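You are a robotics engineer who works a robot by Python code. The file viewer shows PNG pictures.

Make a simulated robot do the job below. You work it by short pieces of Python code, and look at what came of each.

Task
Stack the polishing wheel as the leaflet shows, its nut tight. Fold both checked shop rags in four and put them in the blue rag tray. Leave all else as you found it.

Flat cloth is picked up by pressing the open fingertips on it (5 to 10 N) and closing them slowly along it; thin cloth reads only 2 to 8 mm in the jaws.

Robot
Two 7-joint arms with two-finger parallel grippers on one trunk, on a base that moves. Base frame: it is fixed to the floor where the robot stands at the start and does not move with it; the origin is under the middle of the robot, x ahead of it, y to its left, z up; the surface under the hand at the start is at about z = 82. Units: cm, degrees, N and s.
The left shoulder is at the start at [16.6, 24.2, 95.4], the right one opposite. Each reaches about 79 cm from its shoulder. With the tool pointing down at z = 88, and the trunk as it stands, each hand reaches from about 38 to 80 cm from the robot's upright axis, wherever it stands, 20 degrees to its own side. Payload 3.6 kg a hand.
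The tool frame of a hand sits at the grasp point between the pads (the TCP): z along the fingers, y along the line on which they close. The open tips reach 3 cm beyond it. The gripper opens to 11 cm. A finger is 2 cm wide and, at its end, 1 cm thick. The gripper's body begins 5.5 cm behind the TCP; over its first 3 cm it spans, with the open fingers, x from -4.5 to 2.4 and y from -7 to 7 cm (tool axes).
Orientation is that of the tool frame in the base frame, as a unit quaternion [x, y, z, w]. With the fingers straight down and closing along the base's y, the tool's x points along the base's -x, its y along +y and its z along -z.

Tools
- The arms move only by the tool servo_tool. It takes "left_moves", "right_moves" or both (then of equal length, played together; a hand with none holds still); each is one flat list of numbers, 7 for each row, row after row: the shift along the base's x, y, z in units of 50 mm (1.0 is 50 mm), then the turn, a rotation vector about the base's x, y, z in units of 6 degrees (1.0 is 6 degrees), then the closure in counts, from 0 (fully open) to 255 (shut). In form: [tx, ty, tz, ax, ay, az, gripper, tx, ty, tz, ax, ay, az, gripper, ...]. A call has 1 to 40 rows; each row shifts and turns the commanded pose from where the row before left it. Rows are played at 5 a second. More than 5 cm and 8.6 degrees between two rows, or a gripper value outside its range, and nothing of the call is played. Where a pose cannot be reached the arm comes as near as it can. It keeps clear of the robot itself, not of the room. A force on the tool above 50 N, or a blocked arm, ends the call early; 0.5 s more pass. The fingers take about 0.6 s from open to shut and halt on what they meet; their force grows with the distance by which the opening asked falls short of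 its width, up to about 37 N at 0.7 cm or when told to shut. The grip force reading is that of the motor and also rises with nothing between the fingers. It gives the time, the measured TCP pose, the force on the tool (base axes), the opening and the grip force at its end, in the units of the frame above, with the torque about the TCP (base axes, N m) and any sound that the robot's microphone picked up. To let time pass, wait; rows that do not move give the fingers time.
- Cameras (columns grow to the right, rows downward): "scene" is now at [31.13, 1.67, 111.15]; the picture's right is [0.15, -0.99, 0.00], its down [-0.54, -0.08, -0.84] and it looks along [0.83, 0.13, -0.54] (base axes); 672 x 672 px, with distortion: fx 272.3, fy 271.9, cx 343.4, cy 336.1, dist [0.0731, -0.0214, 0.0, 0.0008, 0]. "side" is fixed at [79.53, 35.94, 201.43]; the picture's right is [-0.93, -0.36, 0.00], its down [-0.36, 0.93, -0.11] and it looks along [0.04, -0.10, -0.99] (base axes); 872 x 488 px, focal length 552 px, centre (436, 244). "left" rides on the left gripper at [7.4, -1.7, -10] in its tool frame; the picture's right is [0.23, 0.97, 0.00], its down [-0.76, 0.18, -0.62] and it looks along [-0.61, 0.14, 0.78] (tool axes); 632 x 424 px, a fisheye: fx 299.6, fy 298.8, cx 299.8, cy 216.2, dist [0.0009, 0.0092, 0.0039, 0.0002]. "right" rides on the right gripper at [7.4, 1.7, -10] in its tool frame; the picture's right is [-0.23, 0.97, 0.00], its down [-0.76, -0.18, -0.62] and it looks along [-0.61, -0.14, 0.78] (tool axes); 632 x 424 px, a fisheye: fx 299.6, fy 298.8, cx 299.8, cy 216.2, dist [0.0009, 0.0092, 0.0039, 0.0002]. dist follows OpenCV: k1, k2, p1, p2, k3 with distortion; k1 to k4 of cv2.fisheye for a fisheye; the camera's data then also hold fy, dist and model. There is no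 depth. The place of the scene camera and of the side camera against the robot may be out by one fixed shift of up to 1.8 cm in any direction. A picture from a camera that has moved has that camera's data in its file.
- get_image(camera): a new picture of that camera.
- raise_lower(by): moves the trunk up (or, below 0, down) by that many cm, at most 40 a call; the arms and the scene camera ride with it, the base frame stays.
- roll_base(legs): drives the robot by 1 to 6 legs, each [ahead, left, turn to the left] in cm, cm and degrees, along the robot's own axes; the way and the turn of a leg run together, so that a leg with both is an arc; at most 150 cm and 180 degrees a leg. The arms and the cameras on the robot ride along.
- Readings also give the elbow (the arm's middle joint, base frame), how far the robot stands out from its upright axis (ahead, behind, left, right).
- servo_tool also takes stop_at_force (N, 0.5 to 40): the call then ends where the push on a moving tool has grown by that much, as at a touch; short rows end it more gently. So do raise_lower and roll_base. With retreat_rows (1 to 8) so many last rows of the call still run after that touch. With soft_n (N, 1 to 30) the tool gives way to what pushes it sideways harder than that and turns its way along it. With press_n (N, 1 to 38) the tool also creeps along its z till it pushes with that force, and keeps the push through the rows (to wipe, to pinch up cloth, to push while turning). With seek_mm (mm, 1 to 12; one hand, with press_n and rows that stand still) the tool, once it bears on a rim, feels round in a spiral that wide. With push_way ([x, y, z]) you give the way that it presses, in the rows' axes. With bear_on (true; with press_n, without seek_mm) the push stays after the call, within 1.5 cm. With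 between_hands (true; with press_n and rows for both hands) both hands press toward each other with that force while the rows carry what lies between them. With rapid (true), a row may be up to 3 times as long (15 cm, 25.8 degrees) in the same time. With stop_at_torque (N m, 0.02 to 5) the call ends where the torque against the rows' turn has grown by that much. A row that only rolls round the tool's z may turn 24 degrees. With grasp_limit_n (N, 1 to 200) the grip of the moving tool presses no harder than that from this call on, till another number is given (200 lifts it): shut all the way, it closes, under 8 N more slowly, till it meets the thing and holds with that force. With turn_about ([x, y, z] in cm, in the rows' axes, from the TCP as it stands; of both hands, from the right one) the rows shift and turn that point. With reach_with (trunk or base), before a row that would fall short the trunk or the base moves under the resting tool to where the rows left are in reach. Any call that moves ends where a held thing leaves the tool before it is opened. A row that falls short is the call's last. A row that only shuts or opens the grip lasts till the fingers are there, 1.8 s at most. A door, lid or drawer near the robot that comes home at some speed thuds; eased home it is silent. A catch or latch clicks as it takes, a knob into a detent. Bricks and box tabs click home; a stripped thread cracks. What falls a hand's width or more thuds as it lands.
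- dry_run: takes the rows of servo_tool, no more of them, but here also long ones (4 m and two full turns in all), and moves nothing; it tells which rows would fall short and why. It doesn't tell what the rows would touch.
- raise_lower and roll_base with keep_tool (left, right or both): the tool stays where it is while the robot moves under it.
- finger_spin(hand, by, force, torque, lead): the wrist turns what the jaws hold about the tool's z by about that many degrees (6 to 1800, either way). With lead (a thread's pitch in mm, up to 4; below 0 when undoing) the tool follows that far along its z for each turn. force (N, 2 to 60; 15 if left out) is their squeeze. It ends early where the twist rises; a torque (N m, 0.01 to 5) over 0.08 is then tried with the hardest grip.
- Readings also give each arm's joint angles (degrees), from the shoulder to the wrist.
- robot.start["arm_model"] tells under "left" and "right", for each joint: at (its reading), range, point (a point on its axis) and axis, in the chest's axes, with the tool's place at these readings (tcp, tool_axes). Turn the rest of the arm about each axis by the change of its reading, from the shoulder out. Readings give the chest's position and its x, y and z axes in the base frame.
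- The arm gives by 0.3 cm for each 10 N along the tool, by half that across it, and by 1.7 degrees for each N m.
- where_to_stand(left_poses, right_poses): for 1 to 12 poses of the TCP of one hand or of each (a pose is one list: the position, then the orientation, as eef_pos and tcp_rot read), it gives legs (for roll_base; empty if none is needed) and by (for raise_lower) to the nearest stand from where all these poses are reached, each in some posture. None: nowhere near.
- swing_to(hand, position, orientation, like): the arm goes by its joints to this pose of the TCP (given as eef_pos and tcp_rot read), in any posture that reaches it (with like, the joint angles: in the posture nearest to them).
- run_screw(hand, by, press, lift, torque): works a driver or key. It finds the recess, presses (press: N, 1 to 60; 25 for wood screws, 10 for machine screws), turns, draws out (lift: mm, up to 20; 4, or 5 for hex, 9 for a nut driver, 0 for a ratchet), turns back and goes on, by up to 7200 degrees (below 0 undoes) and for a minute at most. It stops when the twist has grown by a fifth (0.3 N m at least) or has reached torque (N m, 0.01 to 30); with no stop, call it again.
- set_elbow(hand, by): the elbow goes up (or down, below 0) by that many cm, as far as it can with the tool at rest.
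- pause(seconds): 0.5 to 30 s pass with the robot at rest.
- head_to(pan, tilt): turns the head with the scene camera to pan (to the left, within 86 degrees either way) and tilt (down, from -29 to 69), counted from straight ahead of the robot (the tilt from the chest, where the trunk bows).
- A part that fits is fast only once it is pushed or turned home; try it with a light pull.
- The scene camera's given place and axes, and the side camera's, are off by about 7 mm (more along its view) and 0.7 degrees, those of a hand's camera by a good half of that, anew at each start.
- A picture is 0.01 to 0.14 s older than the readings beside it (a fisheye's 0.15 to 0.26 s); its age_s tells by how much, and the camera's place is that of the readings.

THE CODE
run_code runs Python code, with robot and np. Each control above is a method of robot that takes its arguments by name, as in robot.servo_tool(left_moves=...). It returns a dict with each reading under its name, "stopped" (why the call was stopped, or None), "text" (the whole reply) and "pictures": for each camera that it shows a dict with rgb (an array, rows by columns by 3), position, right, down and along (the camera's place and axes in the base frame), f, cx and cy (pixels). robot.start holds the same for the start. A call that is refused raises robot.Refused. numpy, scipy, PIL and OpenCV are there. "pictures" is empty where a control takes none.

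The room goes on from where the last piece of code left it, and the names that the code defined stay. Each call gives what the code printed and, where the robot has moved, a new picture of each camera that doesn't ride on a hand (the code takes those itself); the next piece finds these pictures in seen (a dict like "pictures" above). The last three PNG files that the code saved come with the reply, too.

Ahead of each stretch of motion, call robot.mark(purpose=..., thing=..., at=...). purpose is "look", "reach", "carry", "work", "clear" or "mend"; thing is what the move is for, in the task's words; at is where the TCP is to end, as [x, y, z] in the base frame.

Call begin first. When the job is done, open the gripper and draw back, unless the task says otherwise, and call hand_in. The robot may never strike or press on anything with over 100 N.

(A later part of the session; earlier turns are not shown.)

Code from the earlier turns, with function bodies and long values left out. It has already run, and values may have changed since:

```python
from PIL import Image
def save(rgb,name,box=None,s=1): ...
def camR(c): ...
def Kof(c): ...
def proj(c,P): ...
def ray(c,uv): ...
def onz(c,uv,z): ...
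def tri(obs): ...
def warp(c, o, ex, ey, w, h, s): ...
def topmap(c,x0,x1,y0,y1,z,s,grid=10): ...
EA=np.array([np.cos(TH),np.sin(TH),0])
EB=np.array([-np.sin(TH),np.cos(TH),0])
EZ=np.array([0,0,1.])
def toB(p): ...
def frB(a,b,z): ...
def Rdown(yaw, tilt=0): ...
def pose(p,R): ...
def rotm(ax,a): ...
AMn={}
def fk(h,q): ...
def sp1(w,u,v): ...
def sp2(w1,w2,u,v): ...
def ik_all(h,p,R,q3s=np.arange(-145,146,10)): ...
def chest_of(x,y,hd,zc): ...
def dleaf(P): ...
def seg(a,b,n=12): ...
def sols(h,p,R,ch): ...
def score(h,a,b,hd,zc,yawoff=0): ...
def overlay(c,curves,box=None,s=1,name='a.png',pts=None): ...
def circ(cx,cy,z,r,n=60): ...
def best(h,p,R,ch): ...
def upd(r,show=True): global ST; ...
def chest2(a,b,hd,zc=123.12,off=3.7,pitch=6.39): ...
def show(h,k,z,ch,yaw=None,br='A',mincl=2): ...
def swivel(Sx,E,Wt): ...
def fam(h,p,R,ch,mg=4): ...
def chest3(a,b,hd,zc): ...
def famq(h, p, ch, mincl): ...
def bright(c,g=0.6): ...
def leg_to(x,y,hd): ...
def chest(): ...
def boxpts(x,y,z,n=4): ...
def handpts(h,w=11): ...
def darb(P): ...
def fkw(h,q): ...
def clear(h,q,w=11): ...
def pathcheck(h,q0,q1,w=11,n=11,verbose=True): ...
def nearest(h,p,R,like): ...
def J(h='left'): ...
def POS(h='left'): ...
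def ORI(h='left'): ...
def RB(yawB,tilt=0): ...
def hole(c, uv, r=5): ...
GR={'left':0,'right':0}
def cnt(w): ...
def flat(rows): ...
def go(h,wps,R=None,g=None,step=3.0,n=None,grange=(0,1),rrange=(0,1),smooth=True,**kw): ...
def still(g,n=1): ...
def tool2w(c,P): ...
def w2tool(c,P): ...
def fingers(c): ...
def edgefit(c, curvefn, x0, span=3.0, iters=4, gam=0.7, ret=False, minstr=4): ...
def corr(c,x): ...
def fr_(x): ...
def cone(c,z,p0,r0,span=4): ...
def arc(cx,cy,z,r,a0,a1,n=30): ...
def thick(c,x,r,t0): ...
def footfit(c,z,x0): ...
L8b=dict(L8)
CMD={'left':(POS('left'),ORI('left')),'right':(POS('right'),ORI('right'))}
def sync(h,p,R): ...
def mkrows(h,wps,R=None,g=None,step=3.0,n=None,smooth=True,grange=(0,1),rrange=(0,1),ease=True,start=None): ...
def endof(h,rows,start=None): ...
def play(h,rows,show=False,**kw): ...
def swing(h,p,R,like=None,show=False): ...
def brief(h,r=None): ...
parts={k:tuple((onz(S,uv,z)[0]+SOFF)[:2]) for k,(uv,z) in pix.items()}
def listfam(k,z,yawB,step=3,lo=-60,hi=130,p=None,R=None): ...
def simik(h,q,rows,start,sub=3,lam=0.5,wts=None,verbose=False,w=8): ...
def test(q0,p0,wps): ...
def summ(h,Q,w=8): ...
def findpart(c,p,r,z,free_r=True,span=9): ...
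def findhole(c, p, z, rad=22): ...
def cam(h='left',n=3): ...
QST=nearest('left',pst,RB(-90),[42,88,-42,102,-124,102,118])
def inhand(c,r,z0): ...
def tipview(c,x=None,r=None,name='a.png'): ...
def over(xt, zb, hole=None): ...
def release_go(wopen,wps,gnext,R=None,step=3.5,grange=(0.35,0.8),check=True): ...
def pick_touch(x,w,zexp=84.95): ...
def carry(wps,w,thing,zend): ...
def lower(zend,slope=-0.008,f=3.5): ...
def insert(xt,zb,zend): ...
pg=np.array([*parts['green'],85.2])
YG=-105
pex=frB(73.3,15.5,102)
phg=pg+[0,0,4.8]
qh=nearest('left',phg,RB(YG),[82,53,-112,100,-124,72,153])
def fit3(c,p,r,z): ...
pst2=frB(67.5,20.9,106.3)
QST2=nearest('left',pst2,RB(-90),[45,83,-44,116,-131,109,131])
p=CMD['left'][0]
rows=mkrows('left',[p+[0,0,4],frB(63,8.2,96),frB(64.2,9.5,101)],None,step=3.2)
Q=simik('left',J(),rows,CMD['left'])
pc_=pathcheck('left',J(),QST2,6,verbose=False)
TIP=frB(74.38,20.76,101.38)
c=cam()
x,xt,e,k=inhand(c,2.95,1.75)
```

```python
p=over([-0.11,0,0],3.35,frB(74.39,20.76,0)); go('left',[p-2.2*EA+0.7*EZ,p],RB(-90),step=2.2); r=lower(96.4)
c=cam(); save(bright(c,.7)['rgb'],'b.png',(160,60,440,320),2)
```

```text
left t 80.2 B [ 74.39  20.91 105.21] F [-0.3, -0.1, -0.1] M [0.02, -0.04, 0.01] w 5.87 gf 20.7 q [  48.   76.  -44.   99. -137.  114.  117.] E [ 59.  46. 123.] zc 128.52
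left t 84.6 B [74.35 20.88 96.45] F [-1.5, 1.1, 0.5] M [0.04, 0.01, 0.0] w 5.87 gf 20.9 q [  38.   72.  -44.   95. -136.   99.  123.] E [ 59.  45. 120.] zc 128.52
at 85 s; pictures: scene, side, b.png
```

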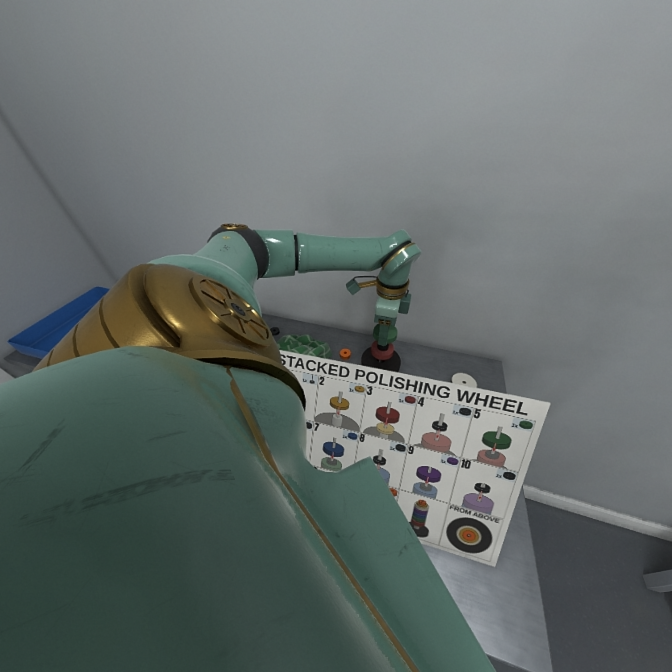

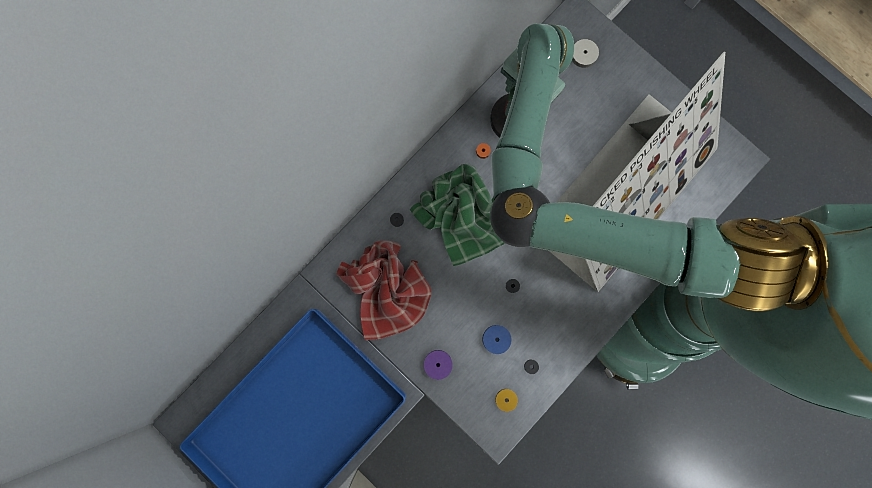

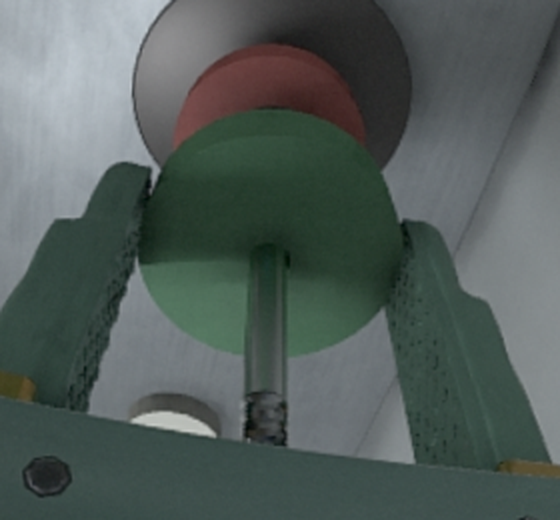

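```python
def choose(name,cands,zh,zl=85.0):
    ph=np.array([*parts[name],zh]); pl=np.array([*parts[name],zl]); p=CMD['left'][0]; rng=AMn['left']['rng']; best=None
    for wps in cands:
        W_=[frB(*w) for w in wps]+[ph]
        rows=mkrows('left',[p+1.2*EB+1.5*EZ]+W_,RB(-90),step=3.5); rows+=mkrows('left',[pl],step=1.5,start=endof('left',rows))
        Q=simik('left',J(),rows,CMD['left']); mg=np.minimum(Q-rng[:,0],rng[:,1]-Q).min(); err=np.linalg.norm(fkw('left',Q[-1])[0]-pl)
        cs=[clear('left',q,8) for q in Q]; hl=min(min(c['hl'],c['al']) for c in cs); ms=np.abs(np.diff(Q,axis=0)).max()
        print(wps,'mg %.0f err %.1f hl %.1f ms %.0f n %d'%(mg,err,hl,ms,len(rows)),Q[-1].round(0))
        sc=min(mg,12)-10*max(0,err-.4)-3*max(0,5-hl)-0.3*len(rows)-0.2*max(0,ms-15)
        if best is None or sc>best[0]: best=(sc,W_)
    return best[1]
W_=choose('s2',[[(72,33,98.5),(62,47,94)],[(72,35,98.5),(60,51,93)],[(72,38,98),(60,56,91)],[(72,40,97),(59,60,90)]],88.8)
robot.mark(purpose='reach',thing='black spacer',at=[*np.round(parts['s2'],1),85.0])
r=release_go(7.3,W_,4.4)
c=cam(); p=findhole(c,parts['s2'],82.7,12); x,e,k=fit3(c,p,1.475,82.7); print(toB(p),toB(x),e,k)
overlay(bright(c),[circ(*x,1.475),circ(*x,.44)],(190,60,450,260),2)
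```

```text
[(72, 33, 98.5), (62, 47, 94)] mg 0 err 0.1 hl 6.1 ms 15 n 20 [  62.  111. -136.  121. -152.   27.  172.]
[(72, 35, 98.5), (60, 51, 93)] mg 0 err 0.1 hl 6.1 ms 18 n 21 [  62.  111. -136.  121. -152.   27.  172.]
[(72, 38, 98), (60, 56, 91)] mg 0 err 0.1 hl 6.1 ms 35 n 24 [  62.  111. -136.  121. -152.   27.  172.]
[(72, 40, 97), (59, 60, 90)] mg 18 err 0.1 hl 6.0 ms 22 n 26 [-32. 105. -63. 121. -21. -24.  84.]
end [-25. 112. -71. 126. -28. -24.  92.] margins [41. 32. 29. 18. 36. 71. 49.] maxstep 22 hl 6.7 al 6.0 arb 1.7
left t 90.2 B [49.88 48.76 88.82] F [-0.4, -0.2, 0.1] M [0.03, -0.04, 0.0] w 4.28 gf 0.1 q [-24. 111. -71. 126. -26. -24.  89.] E [ 58.  48. 136.] zc 128.52
[49.61 48.49 82.7 ] [49.66 48.77 82.79] 0.0767271391753109 0.9666666666666667
at 90 s; pictures: scene, side, a.png
```

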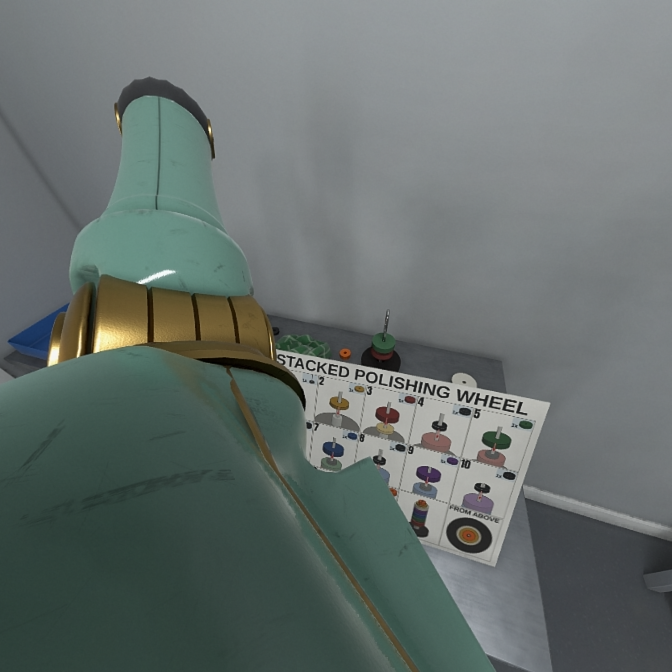

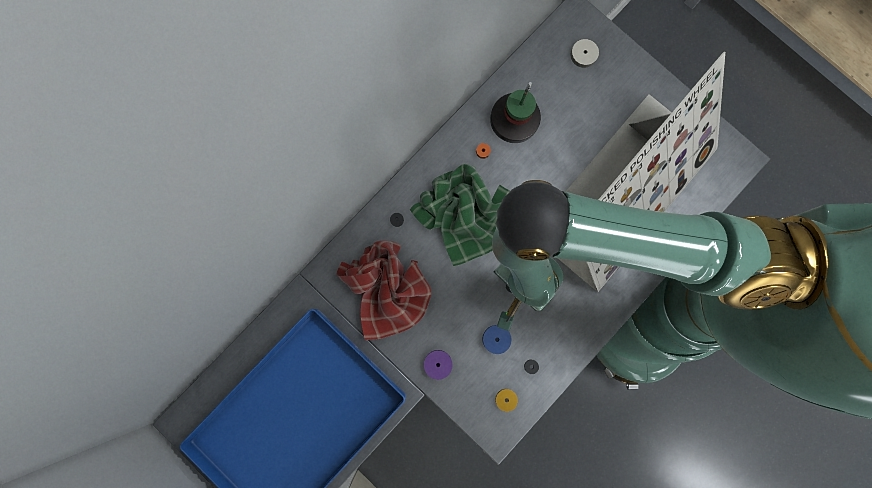

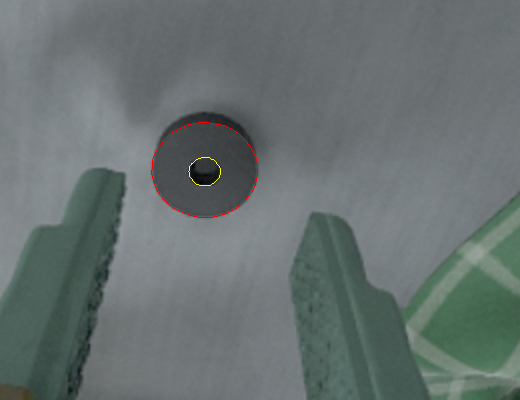

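```python
def pick(x,ztool,w):
    go('left',[x+[0,0,1.2+ztool],x+[0,0,ztool]],None,cnt(w),step=1.4,grange=(0,.5)); play('left',still(255,1),grasp_limit_n=22)
def choose_back(cands,w):
    rng=AMn['left']['rng']; best=None; p=CMD['left'][0]
    for wps in cands:
        W_=[p+[0,0,3.5]]+[frB(*w_) for w_ in wps]; rows=mkrows('left',W_,RB(-90),step=3.5); Q=simik('left',J(),rows,CMD['left'])
        mg=np.minimum(Q-rng[:,0],rng[:,1]-Q).min(); cs=[clear('left',q,w) for q in Q]; hl=min(min(c['hl'],c['al']) for c in cs)
        pc_=pathcheck('left',Q[-1],QST,w,verbose=False); m2=min(pc_['hl'],pc_['al'],pc_['arb']+2,pc_['z']-86)
        print(wps,'mg %.0f hl %.1f swing %.1f'%(mg,hl,m2),Q[-1].round(0))
        sc=min(mg,10)-3*max(0,5-hl)-3*max(0,7-m2)-0.3*len(rows)
        if best is None or sc>best[0]: best=(sc,W_)
    return best[1]
pick(x,2.33,4.2)
W_=choose_back([[(55,51,94),(64,49,101)],[(55,52,93),(62,52,98)],[(56,51,95),(67,46,104)]],3)
carry(W_,3,'black spacer',96.4)
c=cam(); x,xt,e,k=inhand(c,1.475,2.3); print(xt,e,k); tipview(c,x,1.475)
```

```text
left t 91.2 B [49.75 48.84 85.15] F [-0.4, 0.0, 0.0] M [0.01, -0.04, 0.01] w 4.28 gf 0.2 q [-29. 104. -65. 121. -19. -24.  82.] E [ 57.  49. 132.] zc 128.52
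left t 92.2 B [49.66 48.77 85.12] F [-0.5, -0.1, 0.2] M [0.02, -0.06, 0.0] w 2.88 gf 21.2 q [-29. 104. -65. 121. -18. -24.  82.] E [ 57.  49. 132.] zc 128.52
[(55, 51, 94), (64, 49, 101)] mg 17 hl 6.0 swing 7.8 [  5. 130. -74. 115. -47.  25.  90.]
[(55, 52, 93), (62, 52, 98)] mg 17 hl 6.0 swing 7.0 [ 11. 125. -83. 113. -50.  21.  89.]
[(56, 51, 95), (67, 46, 104)] mg 14 hl 6.0 swing 7.8 [  2. 133. -65. 113. -47.  32.  91.]
end [ 11. 125. -83. 113. -50.  21.  89.] margins [ 40.  22.  58.  17. 114. 140.  75.] maxstep 12 hl 6.7 al 6.0 arb 28.2 {'hl': 9.1, 'al': 14.1, 'arb': 5.8, 'wall': 4.6, 'z': 93.0}
left t 94.9 B [62.07 51.98 97.91] F [-0.4, -0.1, 0.0] M [0.01, -0.05, 0.0] w 2.88 gf 20.7 q [ 11. 125. -83. 113. -51.  21.  90.] E [ 51.  51. 144.] zc 128.55
left t 98.0 B [ 74.33  27.81 106.01] F [-0.3, -0.1, 0.0] M [0.01, -0.04, 0.0] w 2.88 gf 21.1 q [  38.   91.  -41.  102. -121.  100.  117.] E [ 57.  51. 129.] zc 128.62
[0.22 0.01 2.31] 0.13331966975270557 0.9333333333333333
box (250, 220, 294, 266) tip px 272.98 250.99
at 98 s; pictures: scene, side, a.png
```

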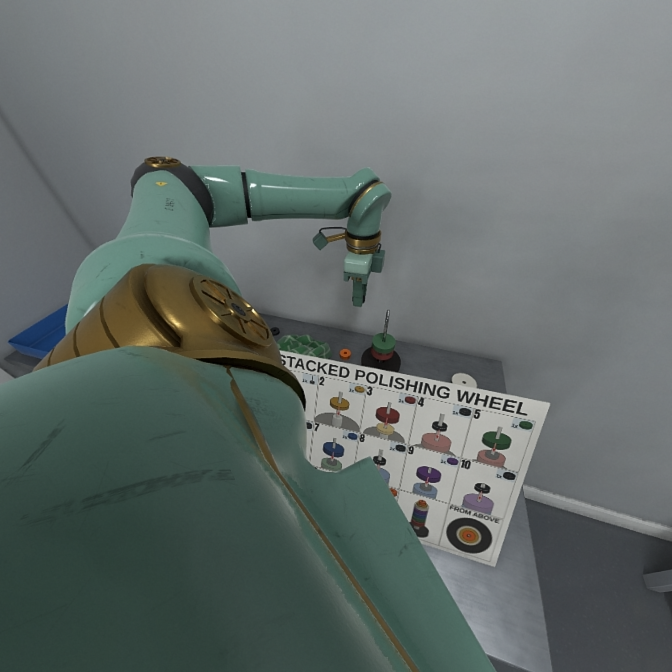

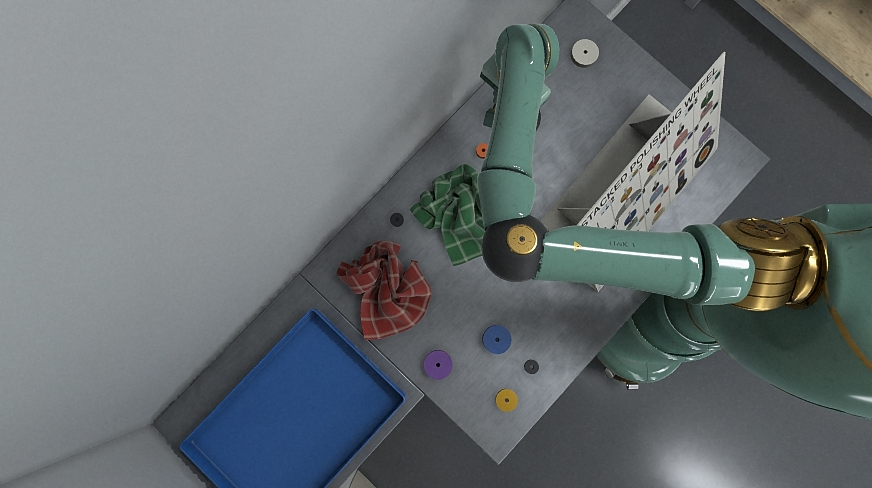

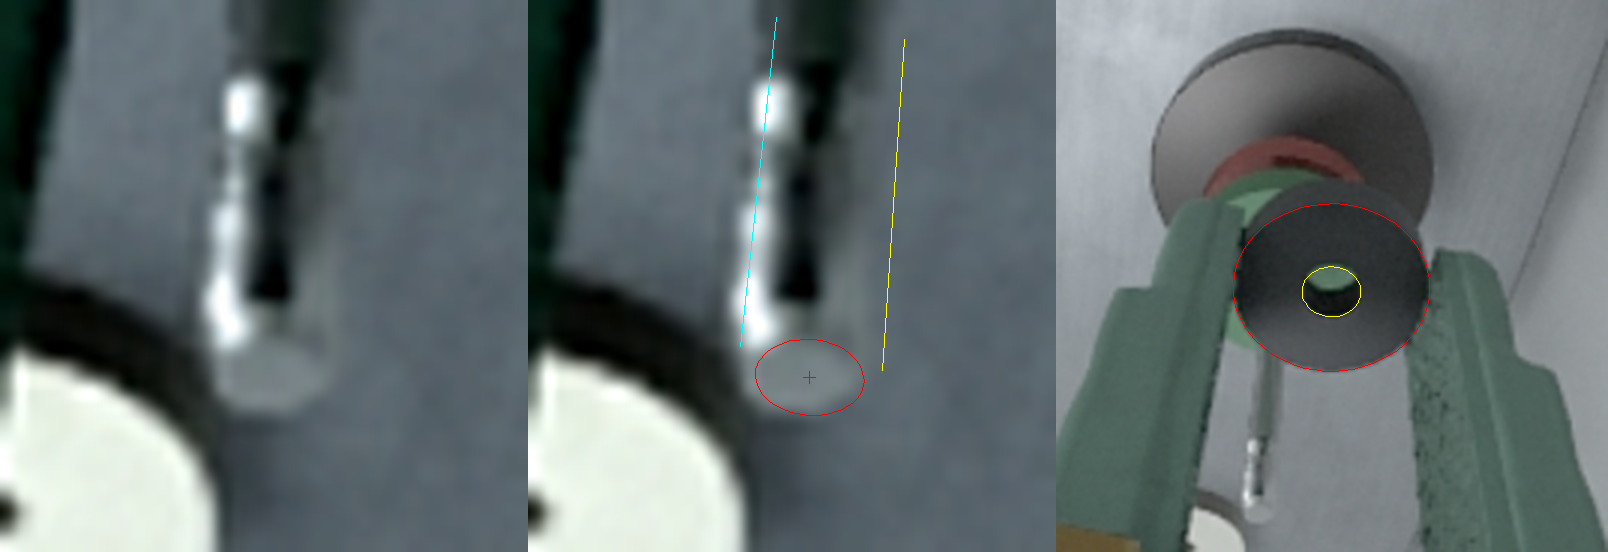

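```python
HOLE=frB(74.35,20.84,0)
r=insert(xt*[1,0,0],3.13,96.4)
assert r['stopped'] is None and POS()[2]<96.7
W_=choose('blue',[[(71,36,98.5),(58,55,93)],[(72,40,97),(59,60,91)],[(72,42,97),(58,64,91)]],89.6,85.2)
robot.mark(purpose='reach',thing='blue disc',at=[*np.round(parts['blue'],1),85.2])
r=release_go(4.6,W_,7.8)
c=cam(); p=findhole(c,parts['blue'],83.5,14); x,e,k=fit3(c,p,2.95,83.5); print(toB(p),toB(x),e,k)
overlay(bright(c),[circ(*x,2.95),circ(*x,.44)],(190,60,450,260),2)
```

```text
left t 99.4 B [ 74.31  20.62 104.93] F [-0.3, -0.2, 0.1] M [0.02, -0.04, 0.0] w 2.88 gf 20.9 q [  46.   75.  -41.   99. -138.  115.  117.] E [ 59.  45. 123.] zc 128.62
left t 101.7 B [ 74.34  20.65 102.46] F [-0.3, -0.3, 1.0] M [-0.01, -0.04, 0.01] w 2.88 gf 21.5 q [  43.   74.  -41.   98. -138.  110.  119.] E [ 59.  45. 122.] zc 128.61
   >> stopped in row 9 (left hand): the force on the tool changed by as much as was asked; the commanded pose now lies on the row's line, as far along as the tool got ["stopped in row 9 (left hand): the force on the tool changed by as much as was asked; the commanded pose now lies on the row's line, as far along as the tool got"]
Traceback (most recent call last):
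  File "code58", line 4, in <module>
    assert r['stopped'] is None and POS()[2]<96.7
           ^^^^^^^^^^^^^^^^^^^^^^^^^^^^^^^^^^^^^^
AssertionError
at 102 s; pictures: scene, side, b.png
```

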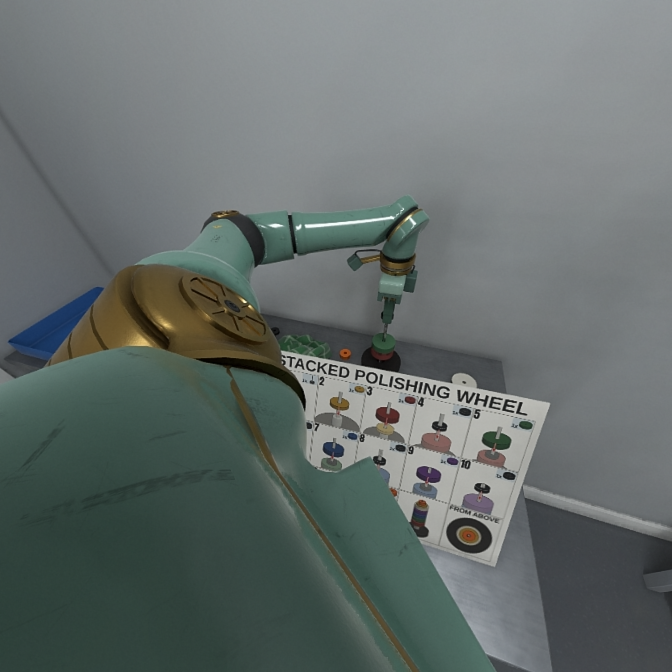

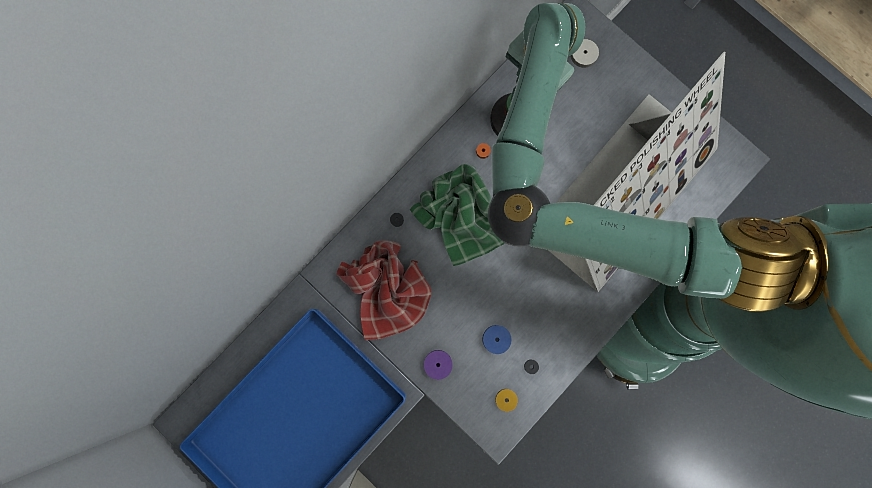

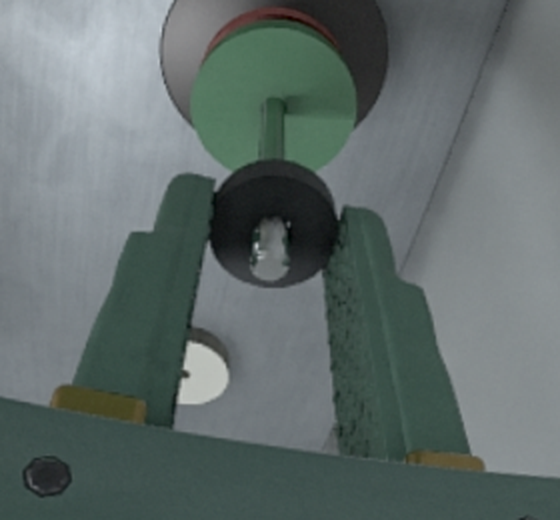

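```python
c=cam(); x,xt2,e,k=inhand(c,1.475,2.3); print(xt2,toB(x),e,k)
u=overlay(bright(c,.5),[],(250,130,345,220),8,None); v=overlay(bright(c,.5),[circ(*x,1.475),circ(*x,.44),circ(*TIP,.3)],(250,130,345,220),8,None)
Image.fromarray(np.hstack([np.asarray(u),np.asarray(v)])).save('a.png')
```

```text
[0.2  0.02 2.28] [ 74.37  20.85 100.18] 0.1742684606694173 0.9333333333333333
at 102 s; pictures: a.png
```

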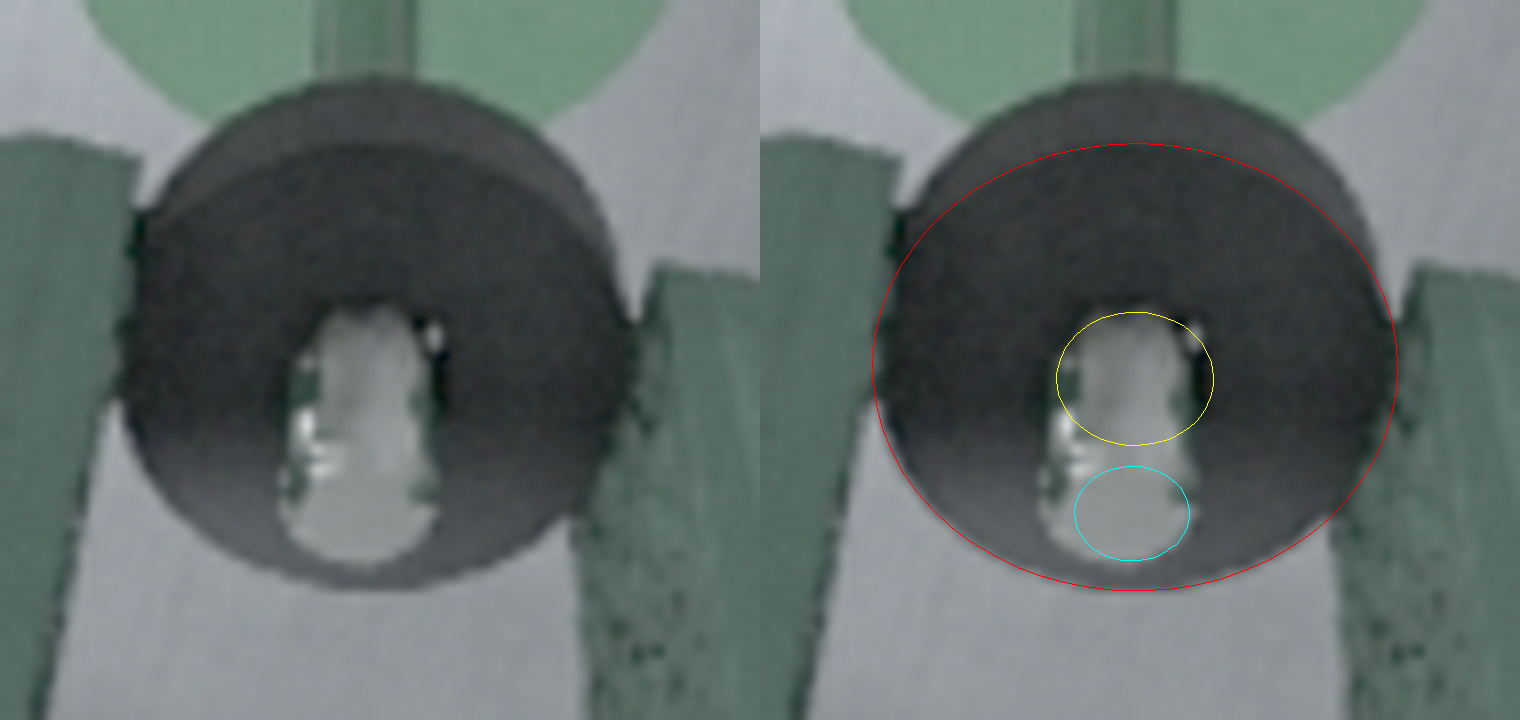

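```python
g=GR['left']; p=CMD['left'][0]; rest=p[2]-96.4
rows=[list((-0.06*EA+0.02*EB+0.05*EZ)/5)+[0,0,0,g]]+[[0,0,-0.05,0,0,0,g]]*3; rest-=0.7; n=int(np.ceil(rest/.5))
rows+=[list((-0.008*EA-EZ)*rest/n/5)+[0,0,0,g]]*n
r=play('left',rows,stop_at_force=5)
assert r['stopped'] is None and POS()[2]<96.7
W_=choose('blue',[[(71,36,98.5),(58,55,93)],[(72,40,97),(59,60,91)],[(72,42,97),(58,64,91)]],89.6,85.2)
robot.mark(purpose='reach',thing='blue disc',at=[*np.round(parts['blue'],1),85.2])
r=release_go(4.6,W_,7.8)
c=cam(); p=findhole(c,parts['blue'],83.5,14); x,e,k=fit3(c,p,2.95,83.5); print(toB(p),toB(x),e,k)
overlay(bright(c),[circ(*x,2.95),circ(*x,.44)],(190,60,450,260),2)
```

```text
left t 105.1 B [74.29 20.64 96.4 ] F [-1.2, -1.5, 0.7] M [-0.01, -0.04, 0.0] w 2.88 gf 21.5 q [  36.   71.  -41.   95. -138.  100.  122.] E [ 59.  45. 120.] zc 128.62
[(71, 36, 98.5), (58, 55, 93)] mg 11 err 0.1 hl 9.1 ms 10 n 24 [  33.  103. -136.  109.  -62.  -21.  107.]
[(72, 40, 97), (59, 60, 91)] mg 0 err 0.1 hl 9.1 ms 9 n 26 [  51.  110. -147.  109.  -53.  -12.   88.]
[(72, 42, 97), (58, 64, 91)] mg 0 err 0.1 hl 9.1 ms 10 n 27 [  51.  110. -147.  109.  -52.  -12.   87.]
end [  30.  113. -131.  116.  -67.  -15.  105.] margins [86. 27. 16. 28. 35. 70. 46.] maxstep 10 hl 10.1 al 11.6 arb 2.0
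left t 110.9 B [44.69 59.44 89.57] F [-0.4, -0.1, 0.1] M [0.02, -0.04, 0.0] w 7.81 gf 0.1 q [  30.  114. -131.  116.  -67.  -15.  105.] E [ 49.  56. 137.] zc 128.58
[44.51 59.55 83.5 ] [44.68 59.55 83.57] 0.10624006034044922 0.9833333333333333
at 111 s; pictures: scene, side, a.png
```

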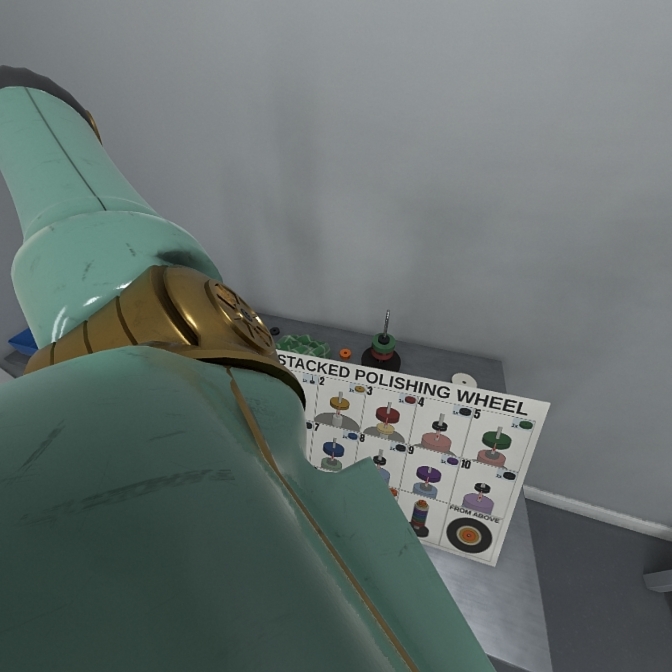

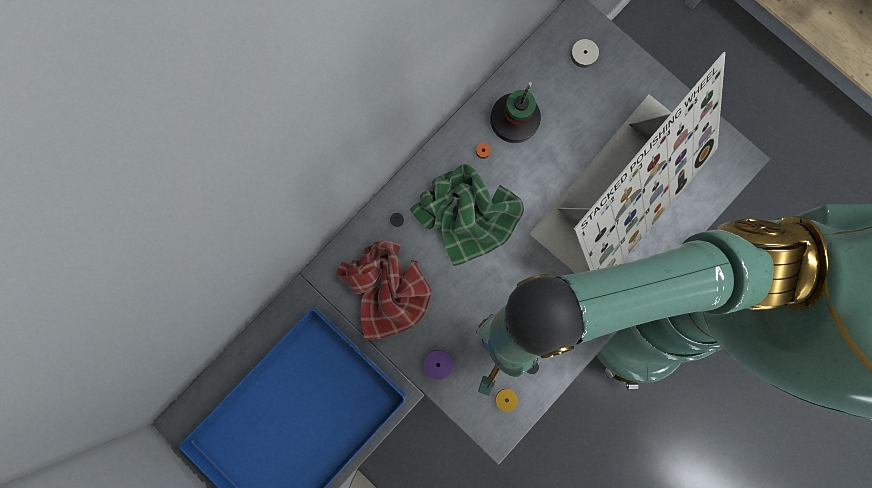

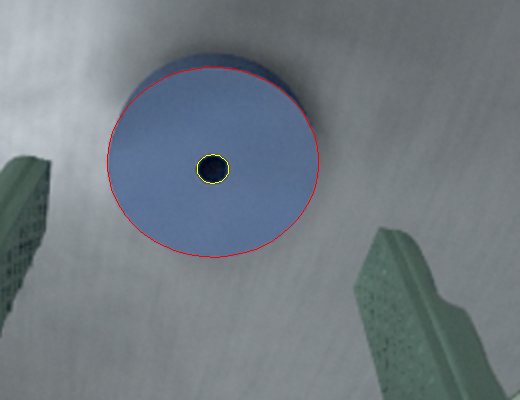

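```python
pick(x,1.8,7.6)
W_=choose_back([[(53,57,93),(64,50,101)],[(52,58,92),(61,54,98)],[(51,58,92),(58,56,96)]],6)
carry(W_,6,'blue disc',96.4)
c=cam(); x,xt,e,k=inhand(c,2.95,1.78); print(xt,e,k); tipview(c,x,2.95)
```

```text
left t 112.2 B [44.75 59.43 85.35] F [-0.4, -0.1, 0.1] M [0.02, -0.05, 0.0] w 7.52 gf 0.0 q [  25.  102. -130.  110.  -62.  -23.  111.] E [ 52.  55. 132.] zc 128.59
left t 113.3 B [44.73 59.46 85.36] F [-0.5, -0.2, 0.4] M [0.02, -0.05, 0.0] w 5.72 gf 20.1 q [  25.  102. -130.  110.  -62.  -23.  111.] E [ 52.  55. 132.] zc 128.6
[(53, 57, 93), (64, 50, 101)] mg 18 hl 11.7 swing 8.3 [ 32. 126. -84. 113. -79.  42. 104.]
[(52, 58, 92), (61, 54, 98)] mg 18 hl 14.1 swing 8.3 [ 38. 126. -97. 112. -79.  35.  99.]
[(51, 58, 92), (58, 56, 96)] mg 19 hl 15.1 swing 6.6 [  40.  126. -105.  112.  -78.   28.   99.]
end [ 38. 126. -97. 112. -79.  35.  99.] margins [ 90.  21.  18.  29.  80. 129.  60.] maxstep 19 hl 14.1 al 15.2 arb 30.3 {'hl': 11.1, 'al': 15.0, 'arb': 6.3, 'wall': 4.7, 'z': 94.6}
left t 116.0 B [61.08 53.94 98.02] F [-0.4, -0.1, -0.2] M [0.01, -0.04, -0.01] w 5.72 gf 20.2 q [ 35. 125. -96. 112. -75.  33.  98.] E [ 46.  56. 142.] zc 128.67
left t 118.6 B [ 74.38  27.81 106.01] F [-0.2, -0.2, -0.1] M [0.03, -0.03, 0.0] w 5.72 gf 20.7 q [  40.   91.  -43.  102. -121.  100.  117.] E [ 57.  51. 128.] zc 128.52
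[ 0.24 -0.03  1.81] 0.09779439955450808 0.8
box (250, 221, 294, 267) tip px 272.5 251.13
at 119 s; pictures: scene, side, a.png
```

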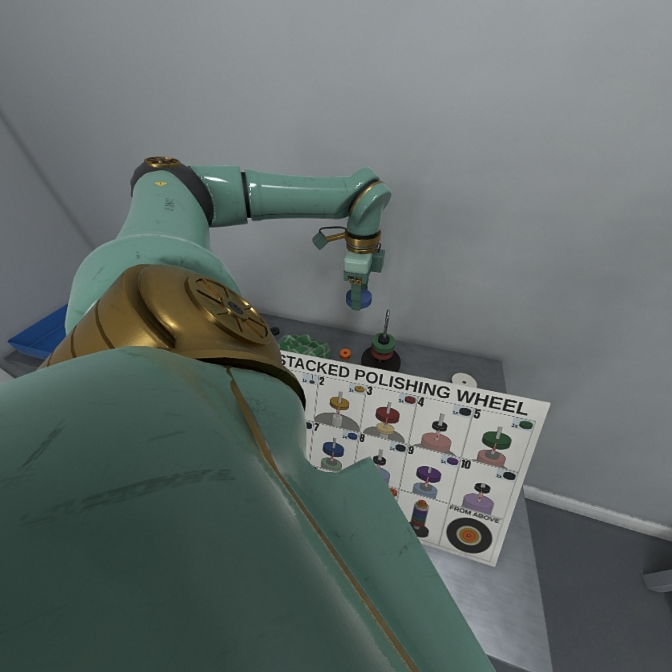

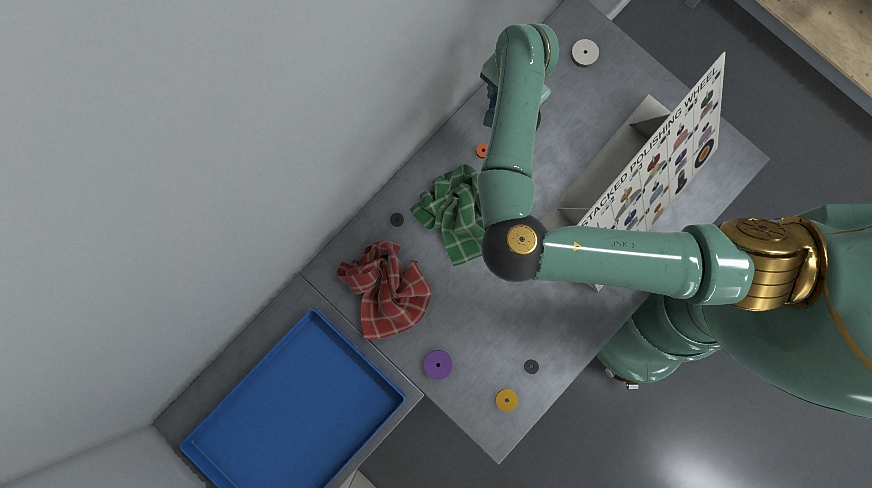

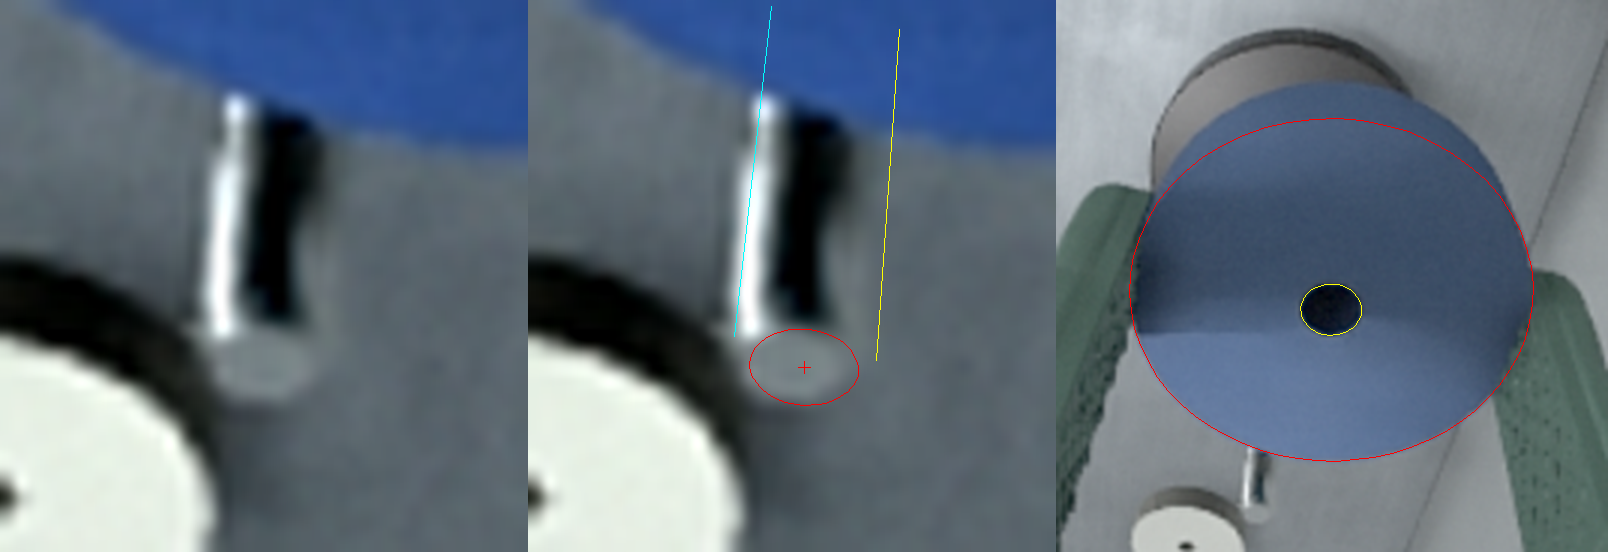

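```python
HOLE=frB(74.31,20.81,0)
def insert(xt,zb,zend,f=4.5):
    p=over(xt,zb); go('left',[p+2.5*EB+0.7*EZ,p],RB(-90),step=2.2); r=lower(zend,f=f)
    c=cam(); save(bright(c,.7)['rgb'],'b.png',(160,60,440,320),1.5); return r
r=insert(xt*[1,0,0],3.4,96.4)
assert r['stopped'] is None and POS()[2]<96.7
W_=choose('s1',[[(71,36,98.5),(56,54,93)],[(71,37,98.5),(56,57,92)],[(72,40,97),(57,60,91)],[(72,42,97),(56,63,91)]],88.8,85.1)
robot.mark(purpose='reach',thing='black spacer',at=[*np.round(parts['s1'],1),85.1])
r=release_go(7.3,W_,4.4)
c=cam(); p=findhole(c,parts['s1'],82.8,12); x,e,k=fit3(c,p,1.475,82.8); print(toB(p),toB(x),e,k)
overlay(bright(c),[circ(*x,1.475),circ(*x,.44)],(190,60,450,260),1.5)
```

```text
left t 120.1 B [ 74.26  20.54 105.15] F [-0.5, 0.1, 0.0] M [-0.01, -0.06, -0.01] w 5.72 gf 20.5 q [  48.   76.  -43.  100. -138.  114.  117.] E [ 60.  45. 123.] zc 128.52
left t 124.7 B [74.3  20.59 96.4 ] F [-0.4, -0.1, 0.0] M [0.03, -0.05, -0.01] w 5.72 gf 20.1 q [  38.   71.  -43.   95. -137.  100.  122.] E [ 59.  45. 120.] zc 128.52
[(71, 36, 98.5), (56, 54, 93)] mg 0 err 4.1 hl 9.1 ms 21 n 27 [  76.  144. -147.  117. -118.   35.  102.]
[(71, 37, 98.5), (56, 57, 92)] mg 0 err 0.1 hl 9.2 ms 10 n 27 [  25.   90. -147.  115.  -47.  -50.  111.]
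[(72, 40, 97), (57, 60, 91)] mg 0 err 0.1 hl 9.1 ms 16 n 29 [  25.   90. -147.  115.  -47.  -50.  111.]
[(72, 42, 97), (56, 63, 91)] mg 0 err 0.1 hl 9.1 ms 23 n 30 [  25.   90. -147.  115.  -47.  -50.  111.]
end [  25.  100. -146.  121.  -52.  -45.  106.] margins [89. 27.  1. 23. 36. 70. 47.] maxstep 10 hl 10.6 al 11.5 arb 2.0
left t 130.4 B [35.51 58.83 88.92] F [-0.3, -0.2, 0.2] M [0.03, -0.04, -0.01] w 4.54 gf 0.0 q [  21.   99. -143.  121.  -52.  -47.  107.] E [ 53.  55. 131.] zc 128.45
[35.2  58.53 82.8 ] [35.23 58.88 82.97] 0.10370440641951215 0.9333333333333333
at 130 s; pictures: scene, side, b.png, a.png
```

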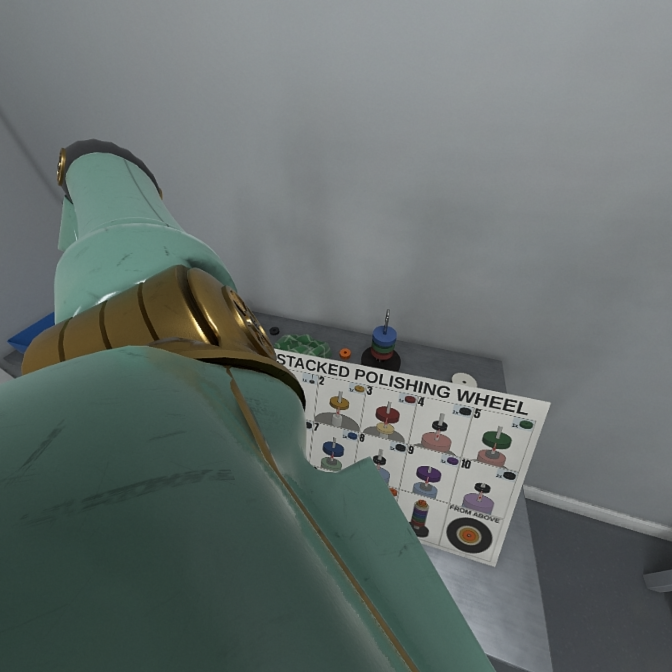

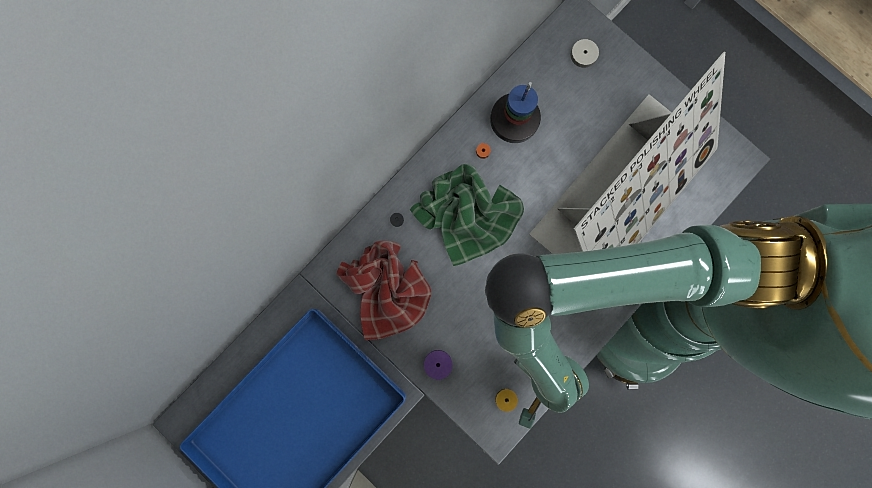

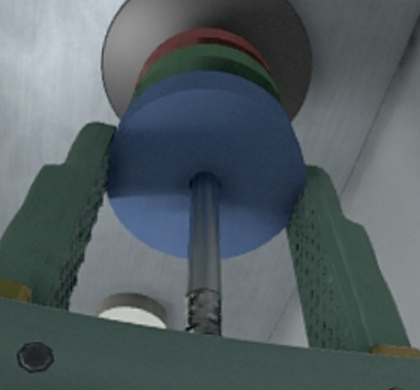

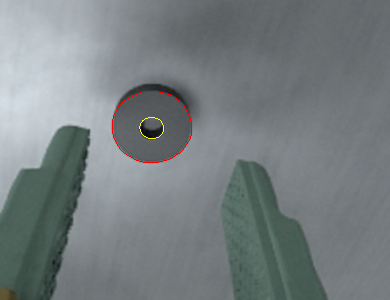

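```python
pick(x,2.33,4.3)
W_=choose_back([[(48,57.5,92),(64,50,101)],[(47,58,91.5),(61,54,98)],[(47,58,91.5),(58,56,96)]],3)
carry(W_,3,'black spacer',96.6)
c=cam(); x,xt,e,k=inhand(c,1.475,2.3); print(xt,e,k); tipview(c,x,1.475)
```

```text
left t 131.5 B [35.31 58.92 85.35] F [-0.4, -0.1, 0.0] M [0.02, -0.06, 0.0] w 4.25 gf 0.1 q [  22.   90. -144.  116.  -47.  -51.  111.] E [ 54.  54. 126.] zc 128.46
left t 132.6 B [35.28 58.89 85.32] F [-0.7, -0.2, 0.7] M [0.01, -0.07, -0.02] w 2.92 gf 22.0 q [  22.   90. -144.  116.  -47.  -51.  111.] E [ 54.  54. 126.] zc 128.46
[(48, 57.5, 92), (64, 50, 101)] mg 3 hl 11.8 swing 7.8 [ 26. 127. -82. 113. -72.  37. 101.]
[(47, 58, 91.5), (61, 54, 98)] mg 3 hl 14.2 swing 7.8 [ 35. 126. -96. 112. -75.  33.  98.]
[(47, 58, 91.5), (58, 56, 96)] mg 3 hl 14.9 swing 6.5 [  38.  126. -105.  112.  -75.   27.   97.]
end [ 35. 126. -96. 112. -75.  33.  98.] margins [ 85.  21.   3.  22.  85. 115.  61.] maxstep 13 hl 14.2 al 14.7 arb 30.4 {'hl': 10.9, 'al': 14.9, 'arb': 5.8, 'wall': 4.7, 'z': 94.3}
left t 135.5 B [61.07 54.03 98.09] F [-0.5, -0.1, -0.2] M [0.01, -0.07, -0.01] w 2.92 gf 21.7 q [ 35. 126. -96. 112. -74.  33.  97.] E [ 46.  56. 142.] zc 128.37
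left t 137.5 B [ 74.37  27.8  106.02] F [-0.1, 0.1, 0.0] M [0.0, -0.02, -0.01] w 2.92 gf 21.4 q [  41.   91.  -44.  102. -122.  100.  117.] E [ 57.  51. 128.] zc 128.48
[ 0.05 -0.    2.41] 0.12004923231974313 0.95
box (250, 220, 294, 266) tip px 272.22 250.89
at 137 s; pictures: scene, side, a.png
```

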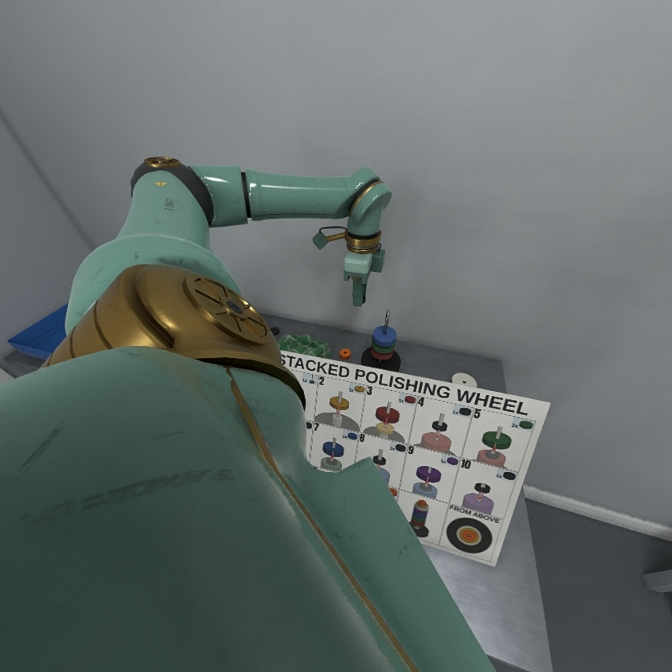

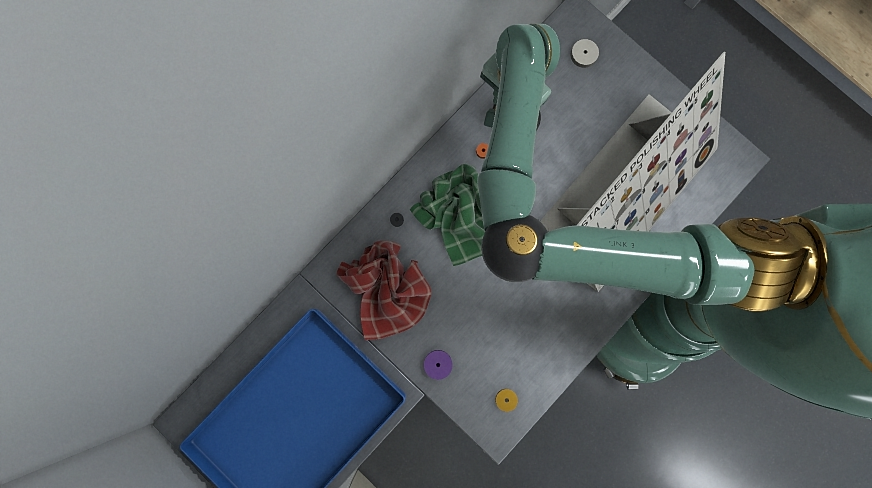

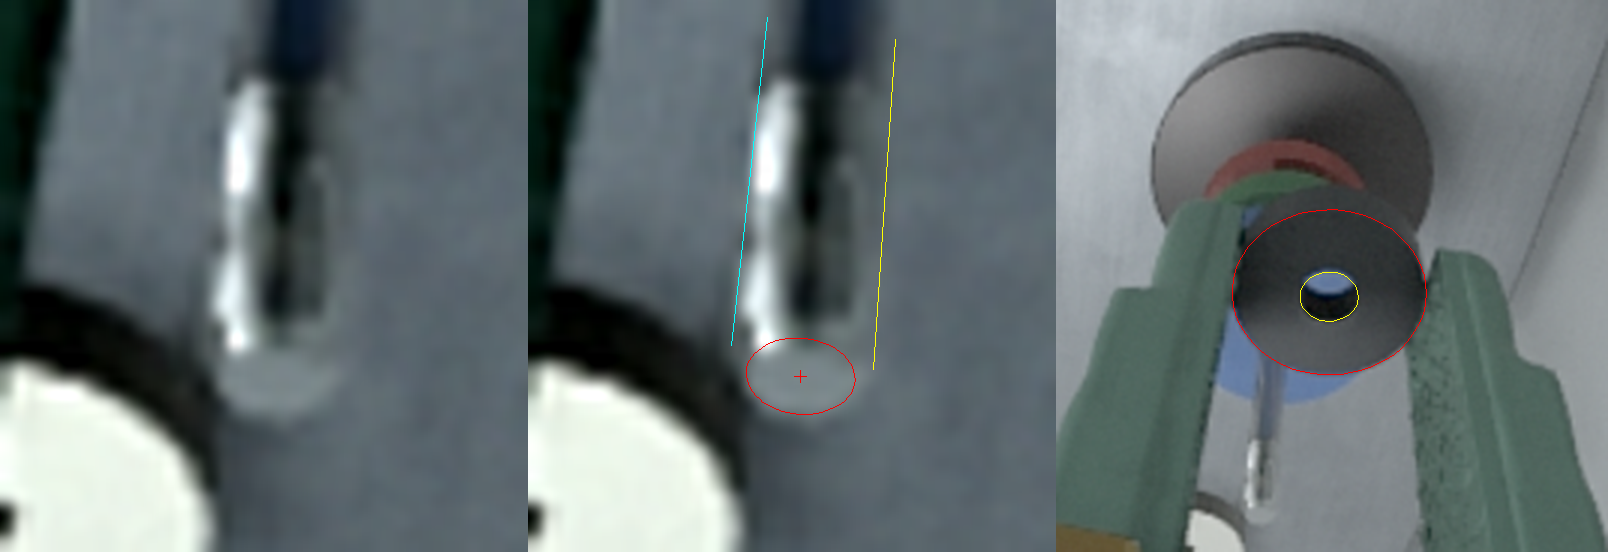

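```python
HOLE=frB(74.35,20.79,0)
r=insert(xt*[1,0,0],3.23,96.75)
assert POS()[2]<97.2
W_=choose('purple',[[(71,36,99),(60,58,93)],[(70,38,99),(58,60,93)],[(72,40,98),(61,62,92)]],89.6,85.3)
robot.mark(purpose='reach',thing='purple disc',at=[*np.round(parts['purple'],1),85.3])
r=release_go(4.6,W_,7.8)
c=cam(); p=findhole(c,parts['purple'],83.5,14); x,e,k=fit3(c,p,2.95,83.5); print(toB(p),toB(x),e,k)
overlay(bright(c),[circ(*x,2.95),circ(*x,.44)],(190,60,450,260),1.5)
```

```text
left t 138.8 B [ 74.36  20.7  105.06] F [-0.5, -0.1, -0.2] M [0.0, -0.07, 0.0] w 2.92 gf 21.6 q [  48.   76.  -43.   99. -138.  114.  117.] E [ 60.  46. 123.] zc 128.48
left t 143.6 B [74.34 20.74 96.95] F [-0.8, 0.3, 1.4] M [0.04, -0.02, 0.0] w 2.92 gf 21.7 q [  39.   72.  -44.   95. -137.  101.  122.] E [ 59.  45. 120.] zc 128.48
   >> stopped in row 20 (left hand): the force on the tool changed by as much as was asked; the commanded pose now lies on the row's line, as far along as the tool got ["stopped in row 20 (left hand): the force on the tool changed by as much as was asked; the commanded pose now lies on the row's line, as far along as the tool got"]
[(71, 36, 99), (60, 58, 93)] mg 0 err 0.3 hl 9.4 ms 9 n 26 [  89.  132. -147.   77.  -72.   39.   54.]
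[(70, 38, 99), (58, 60, 93)] mg 0 err 0.3 hl 9.4 ms 9 n 26 [  89.  132. -147.   77.  -72.   39.   54.]
[(72, 40, 98), (61, 62, 92)] mg 0 err 0.3 hl 9.4 ms 13 n 26 [  89.  132. -147.   77.  -71.   39.   53.]
end [  75.  131. -141.   83.  -60.   36.   50.] margins [91. 16.  6. 34. 36. 69. 47.] maxstep 9 hl 10.8 al 11.7 arb 2.6
left t 149.1 B [50.4  71.92 89.79] F [-0.4, -0.2, 0.3] M [0.02, -0.05, 0.0] w 7.88 gf 0.1 q [  74.  130. -141.   83.  -59.   36.   49.] E [ 38.  61. 133.] zc 128.46
[49.95 71.98 83.5 ] [50.11 71.92 83.51] 0.0870780219234608 0.9666666666666667
at 149 s; pictures: scene, side, b.png, a.png
```

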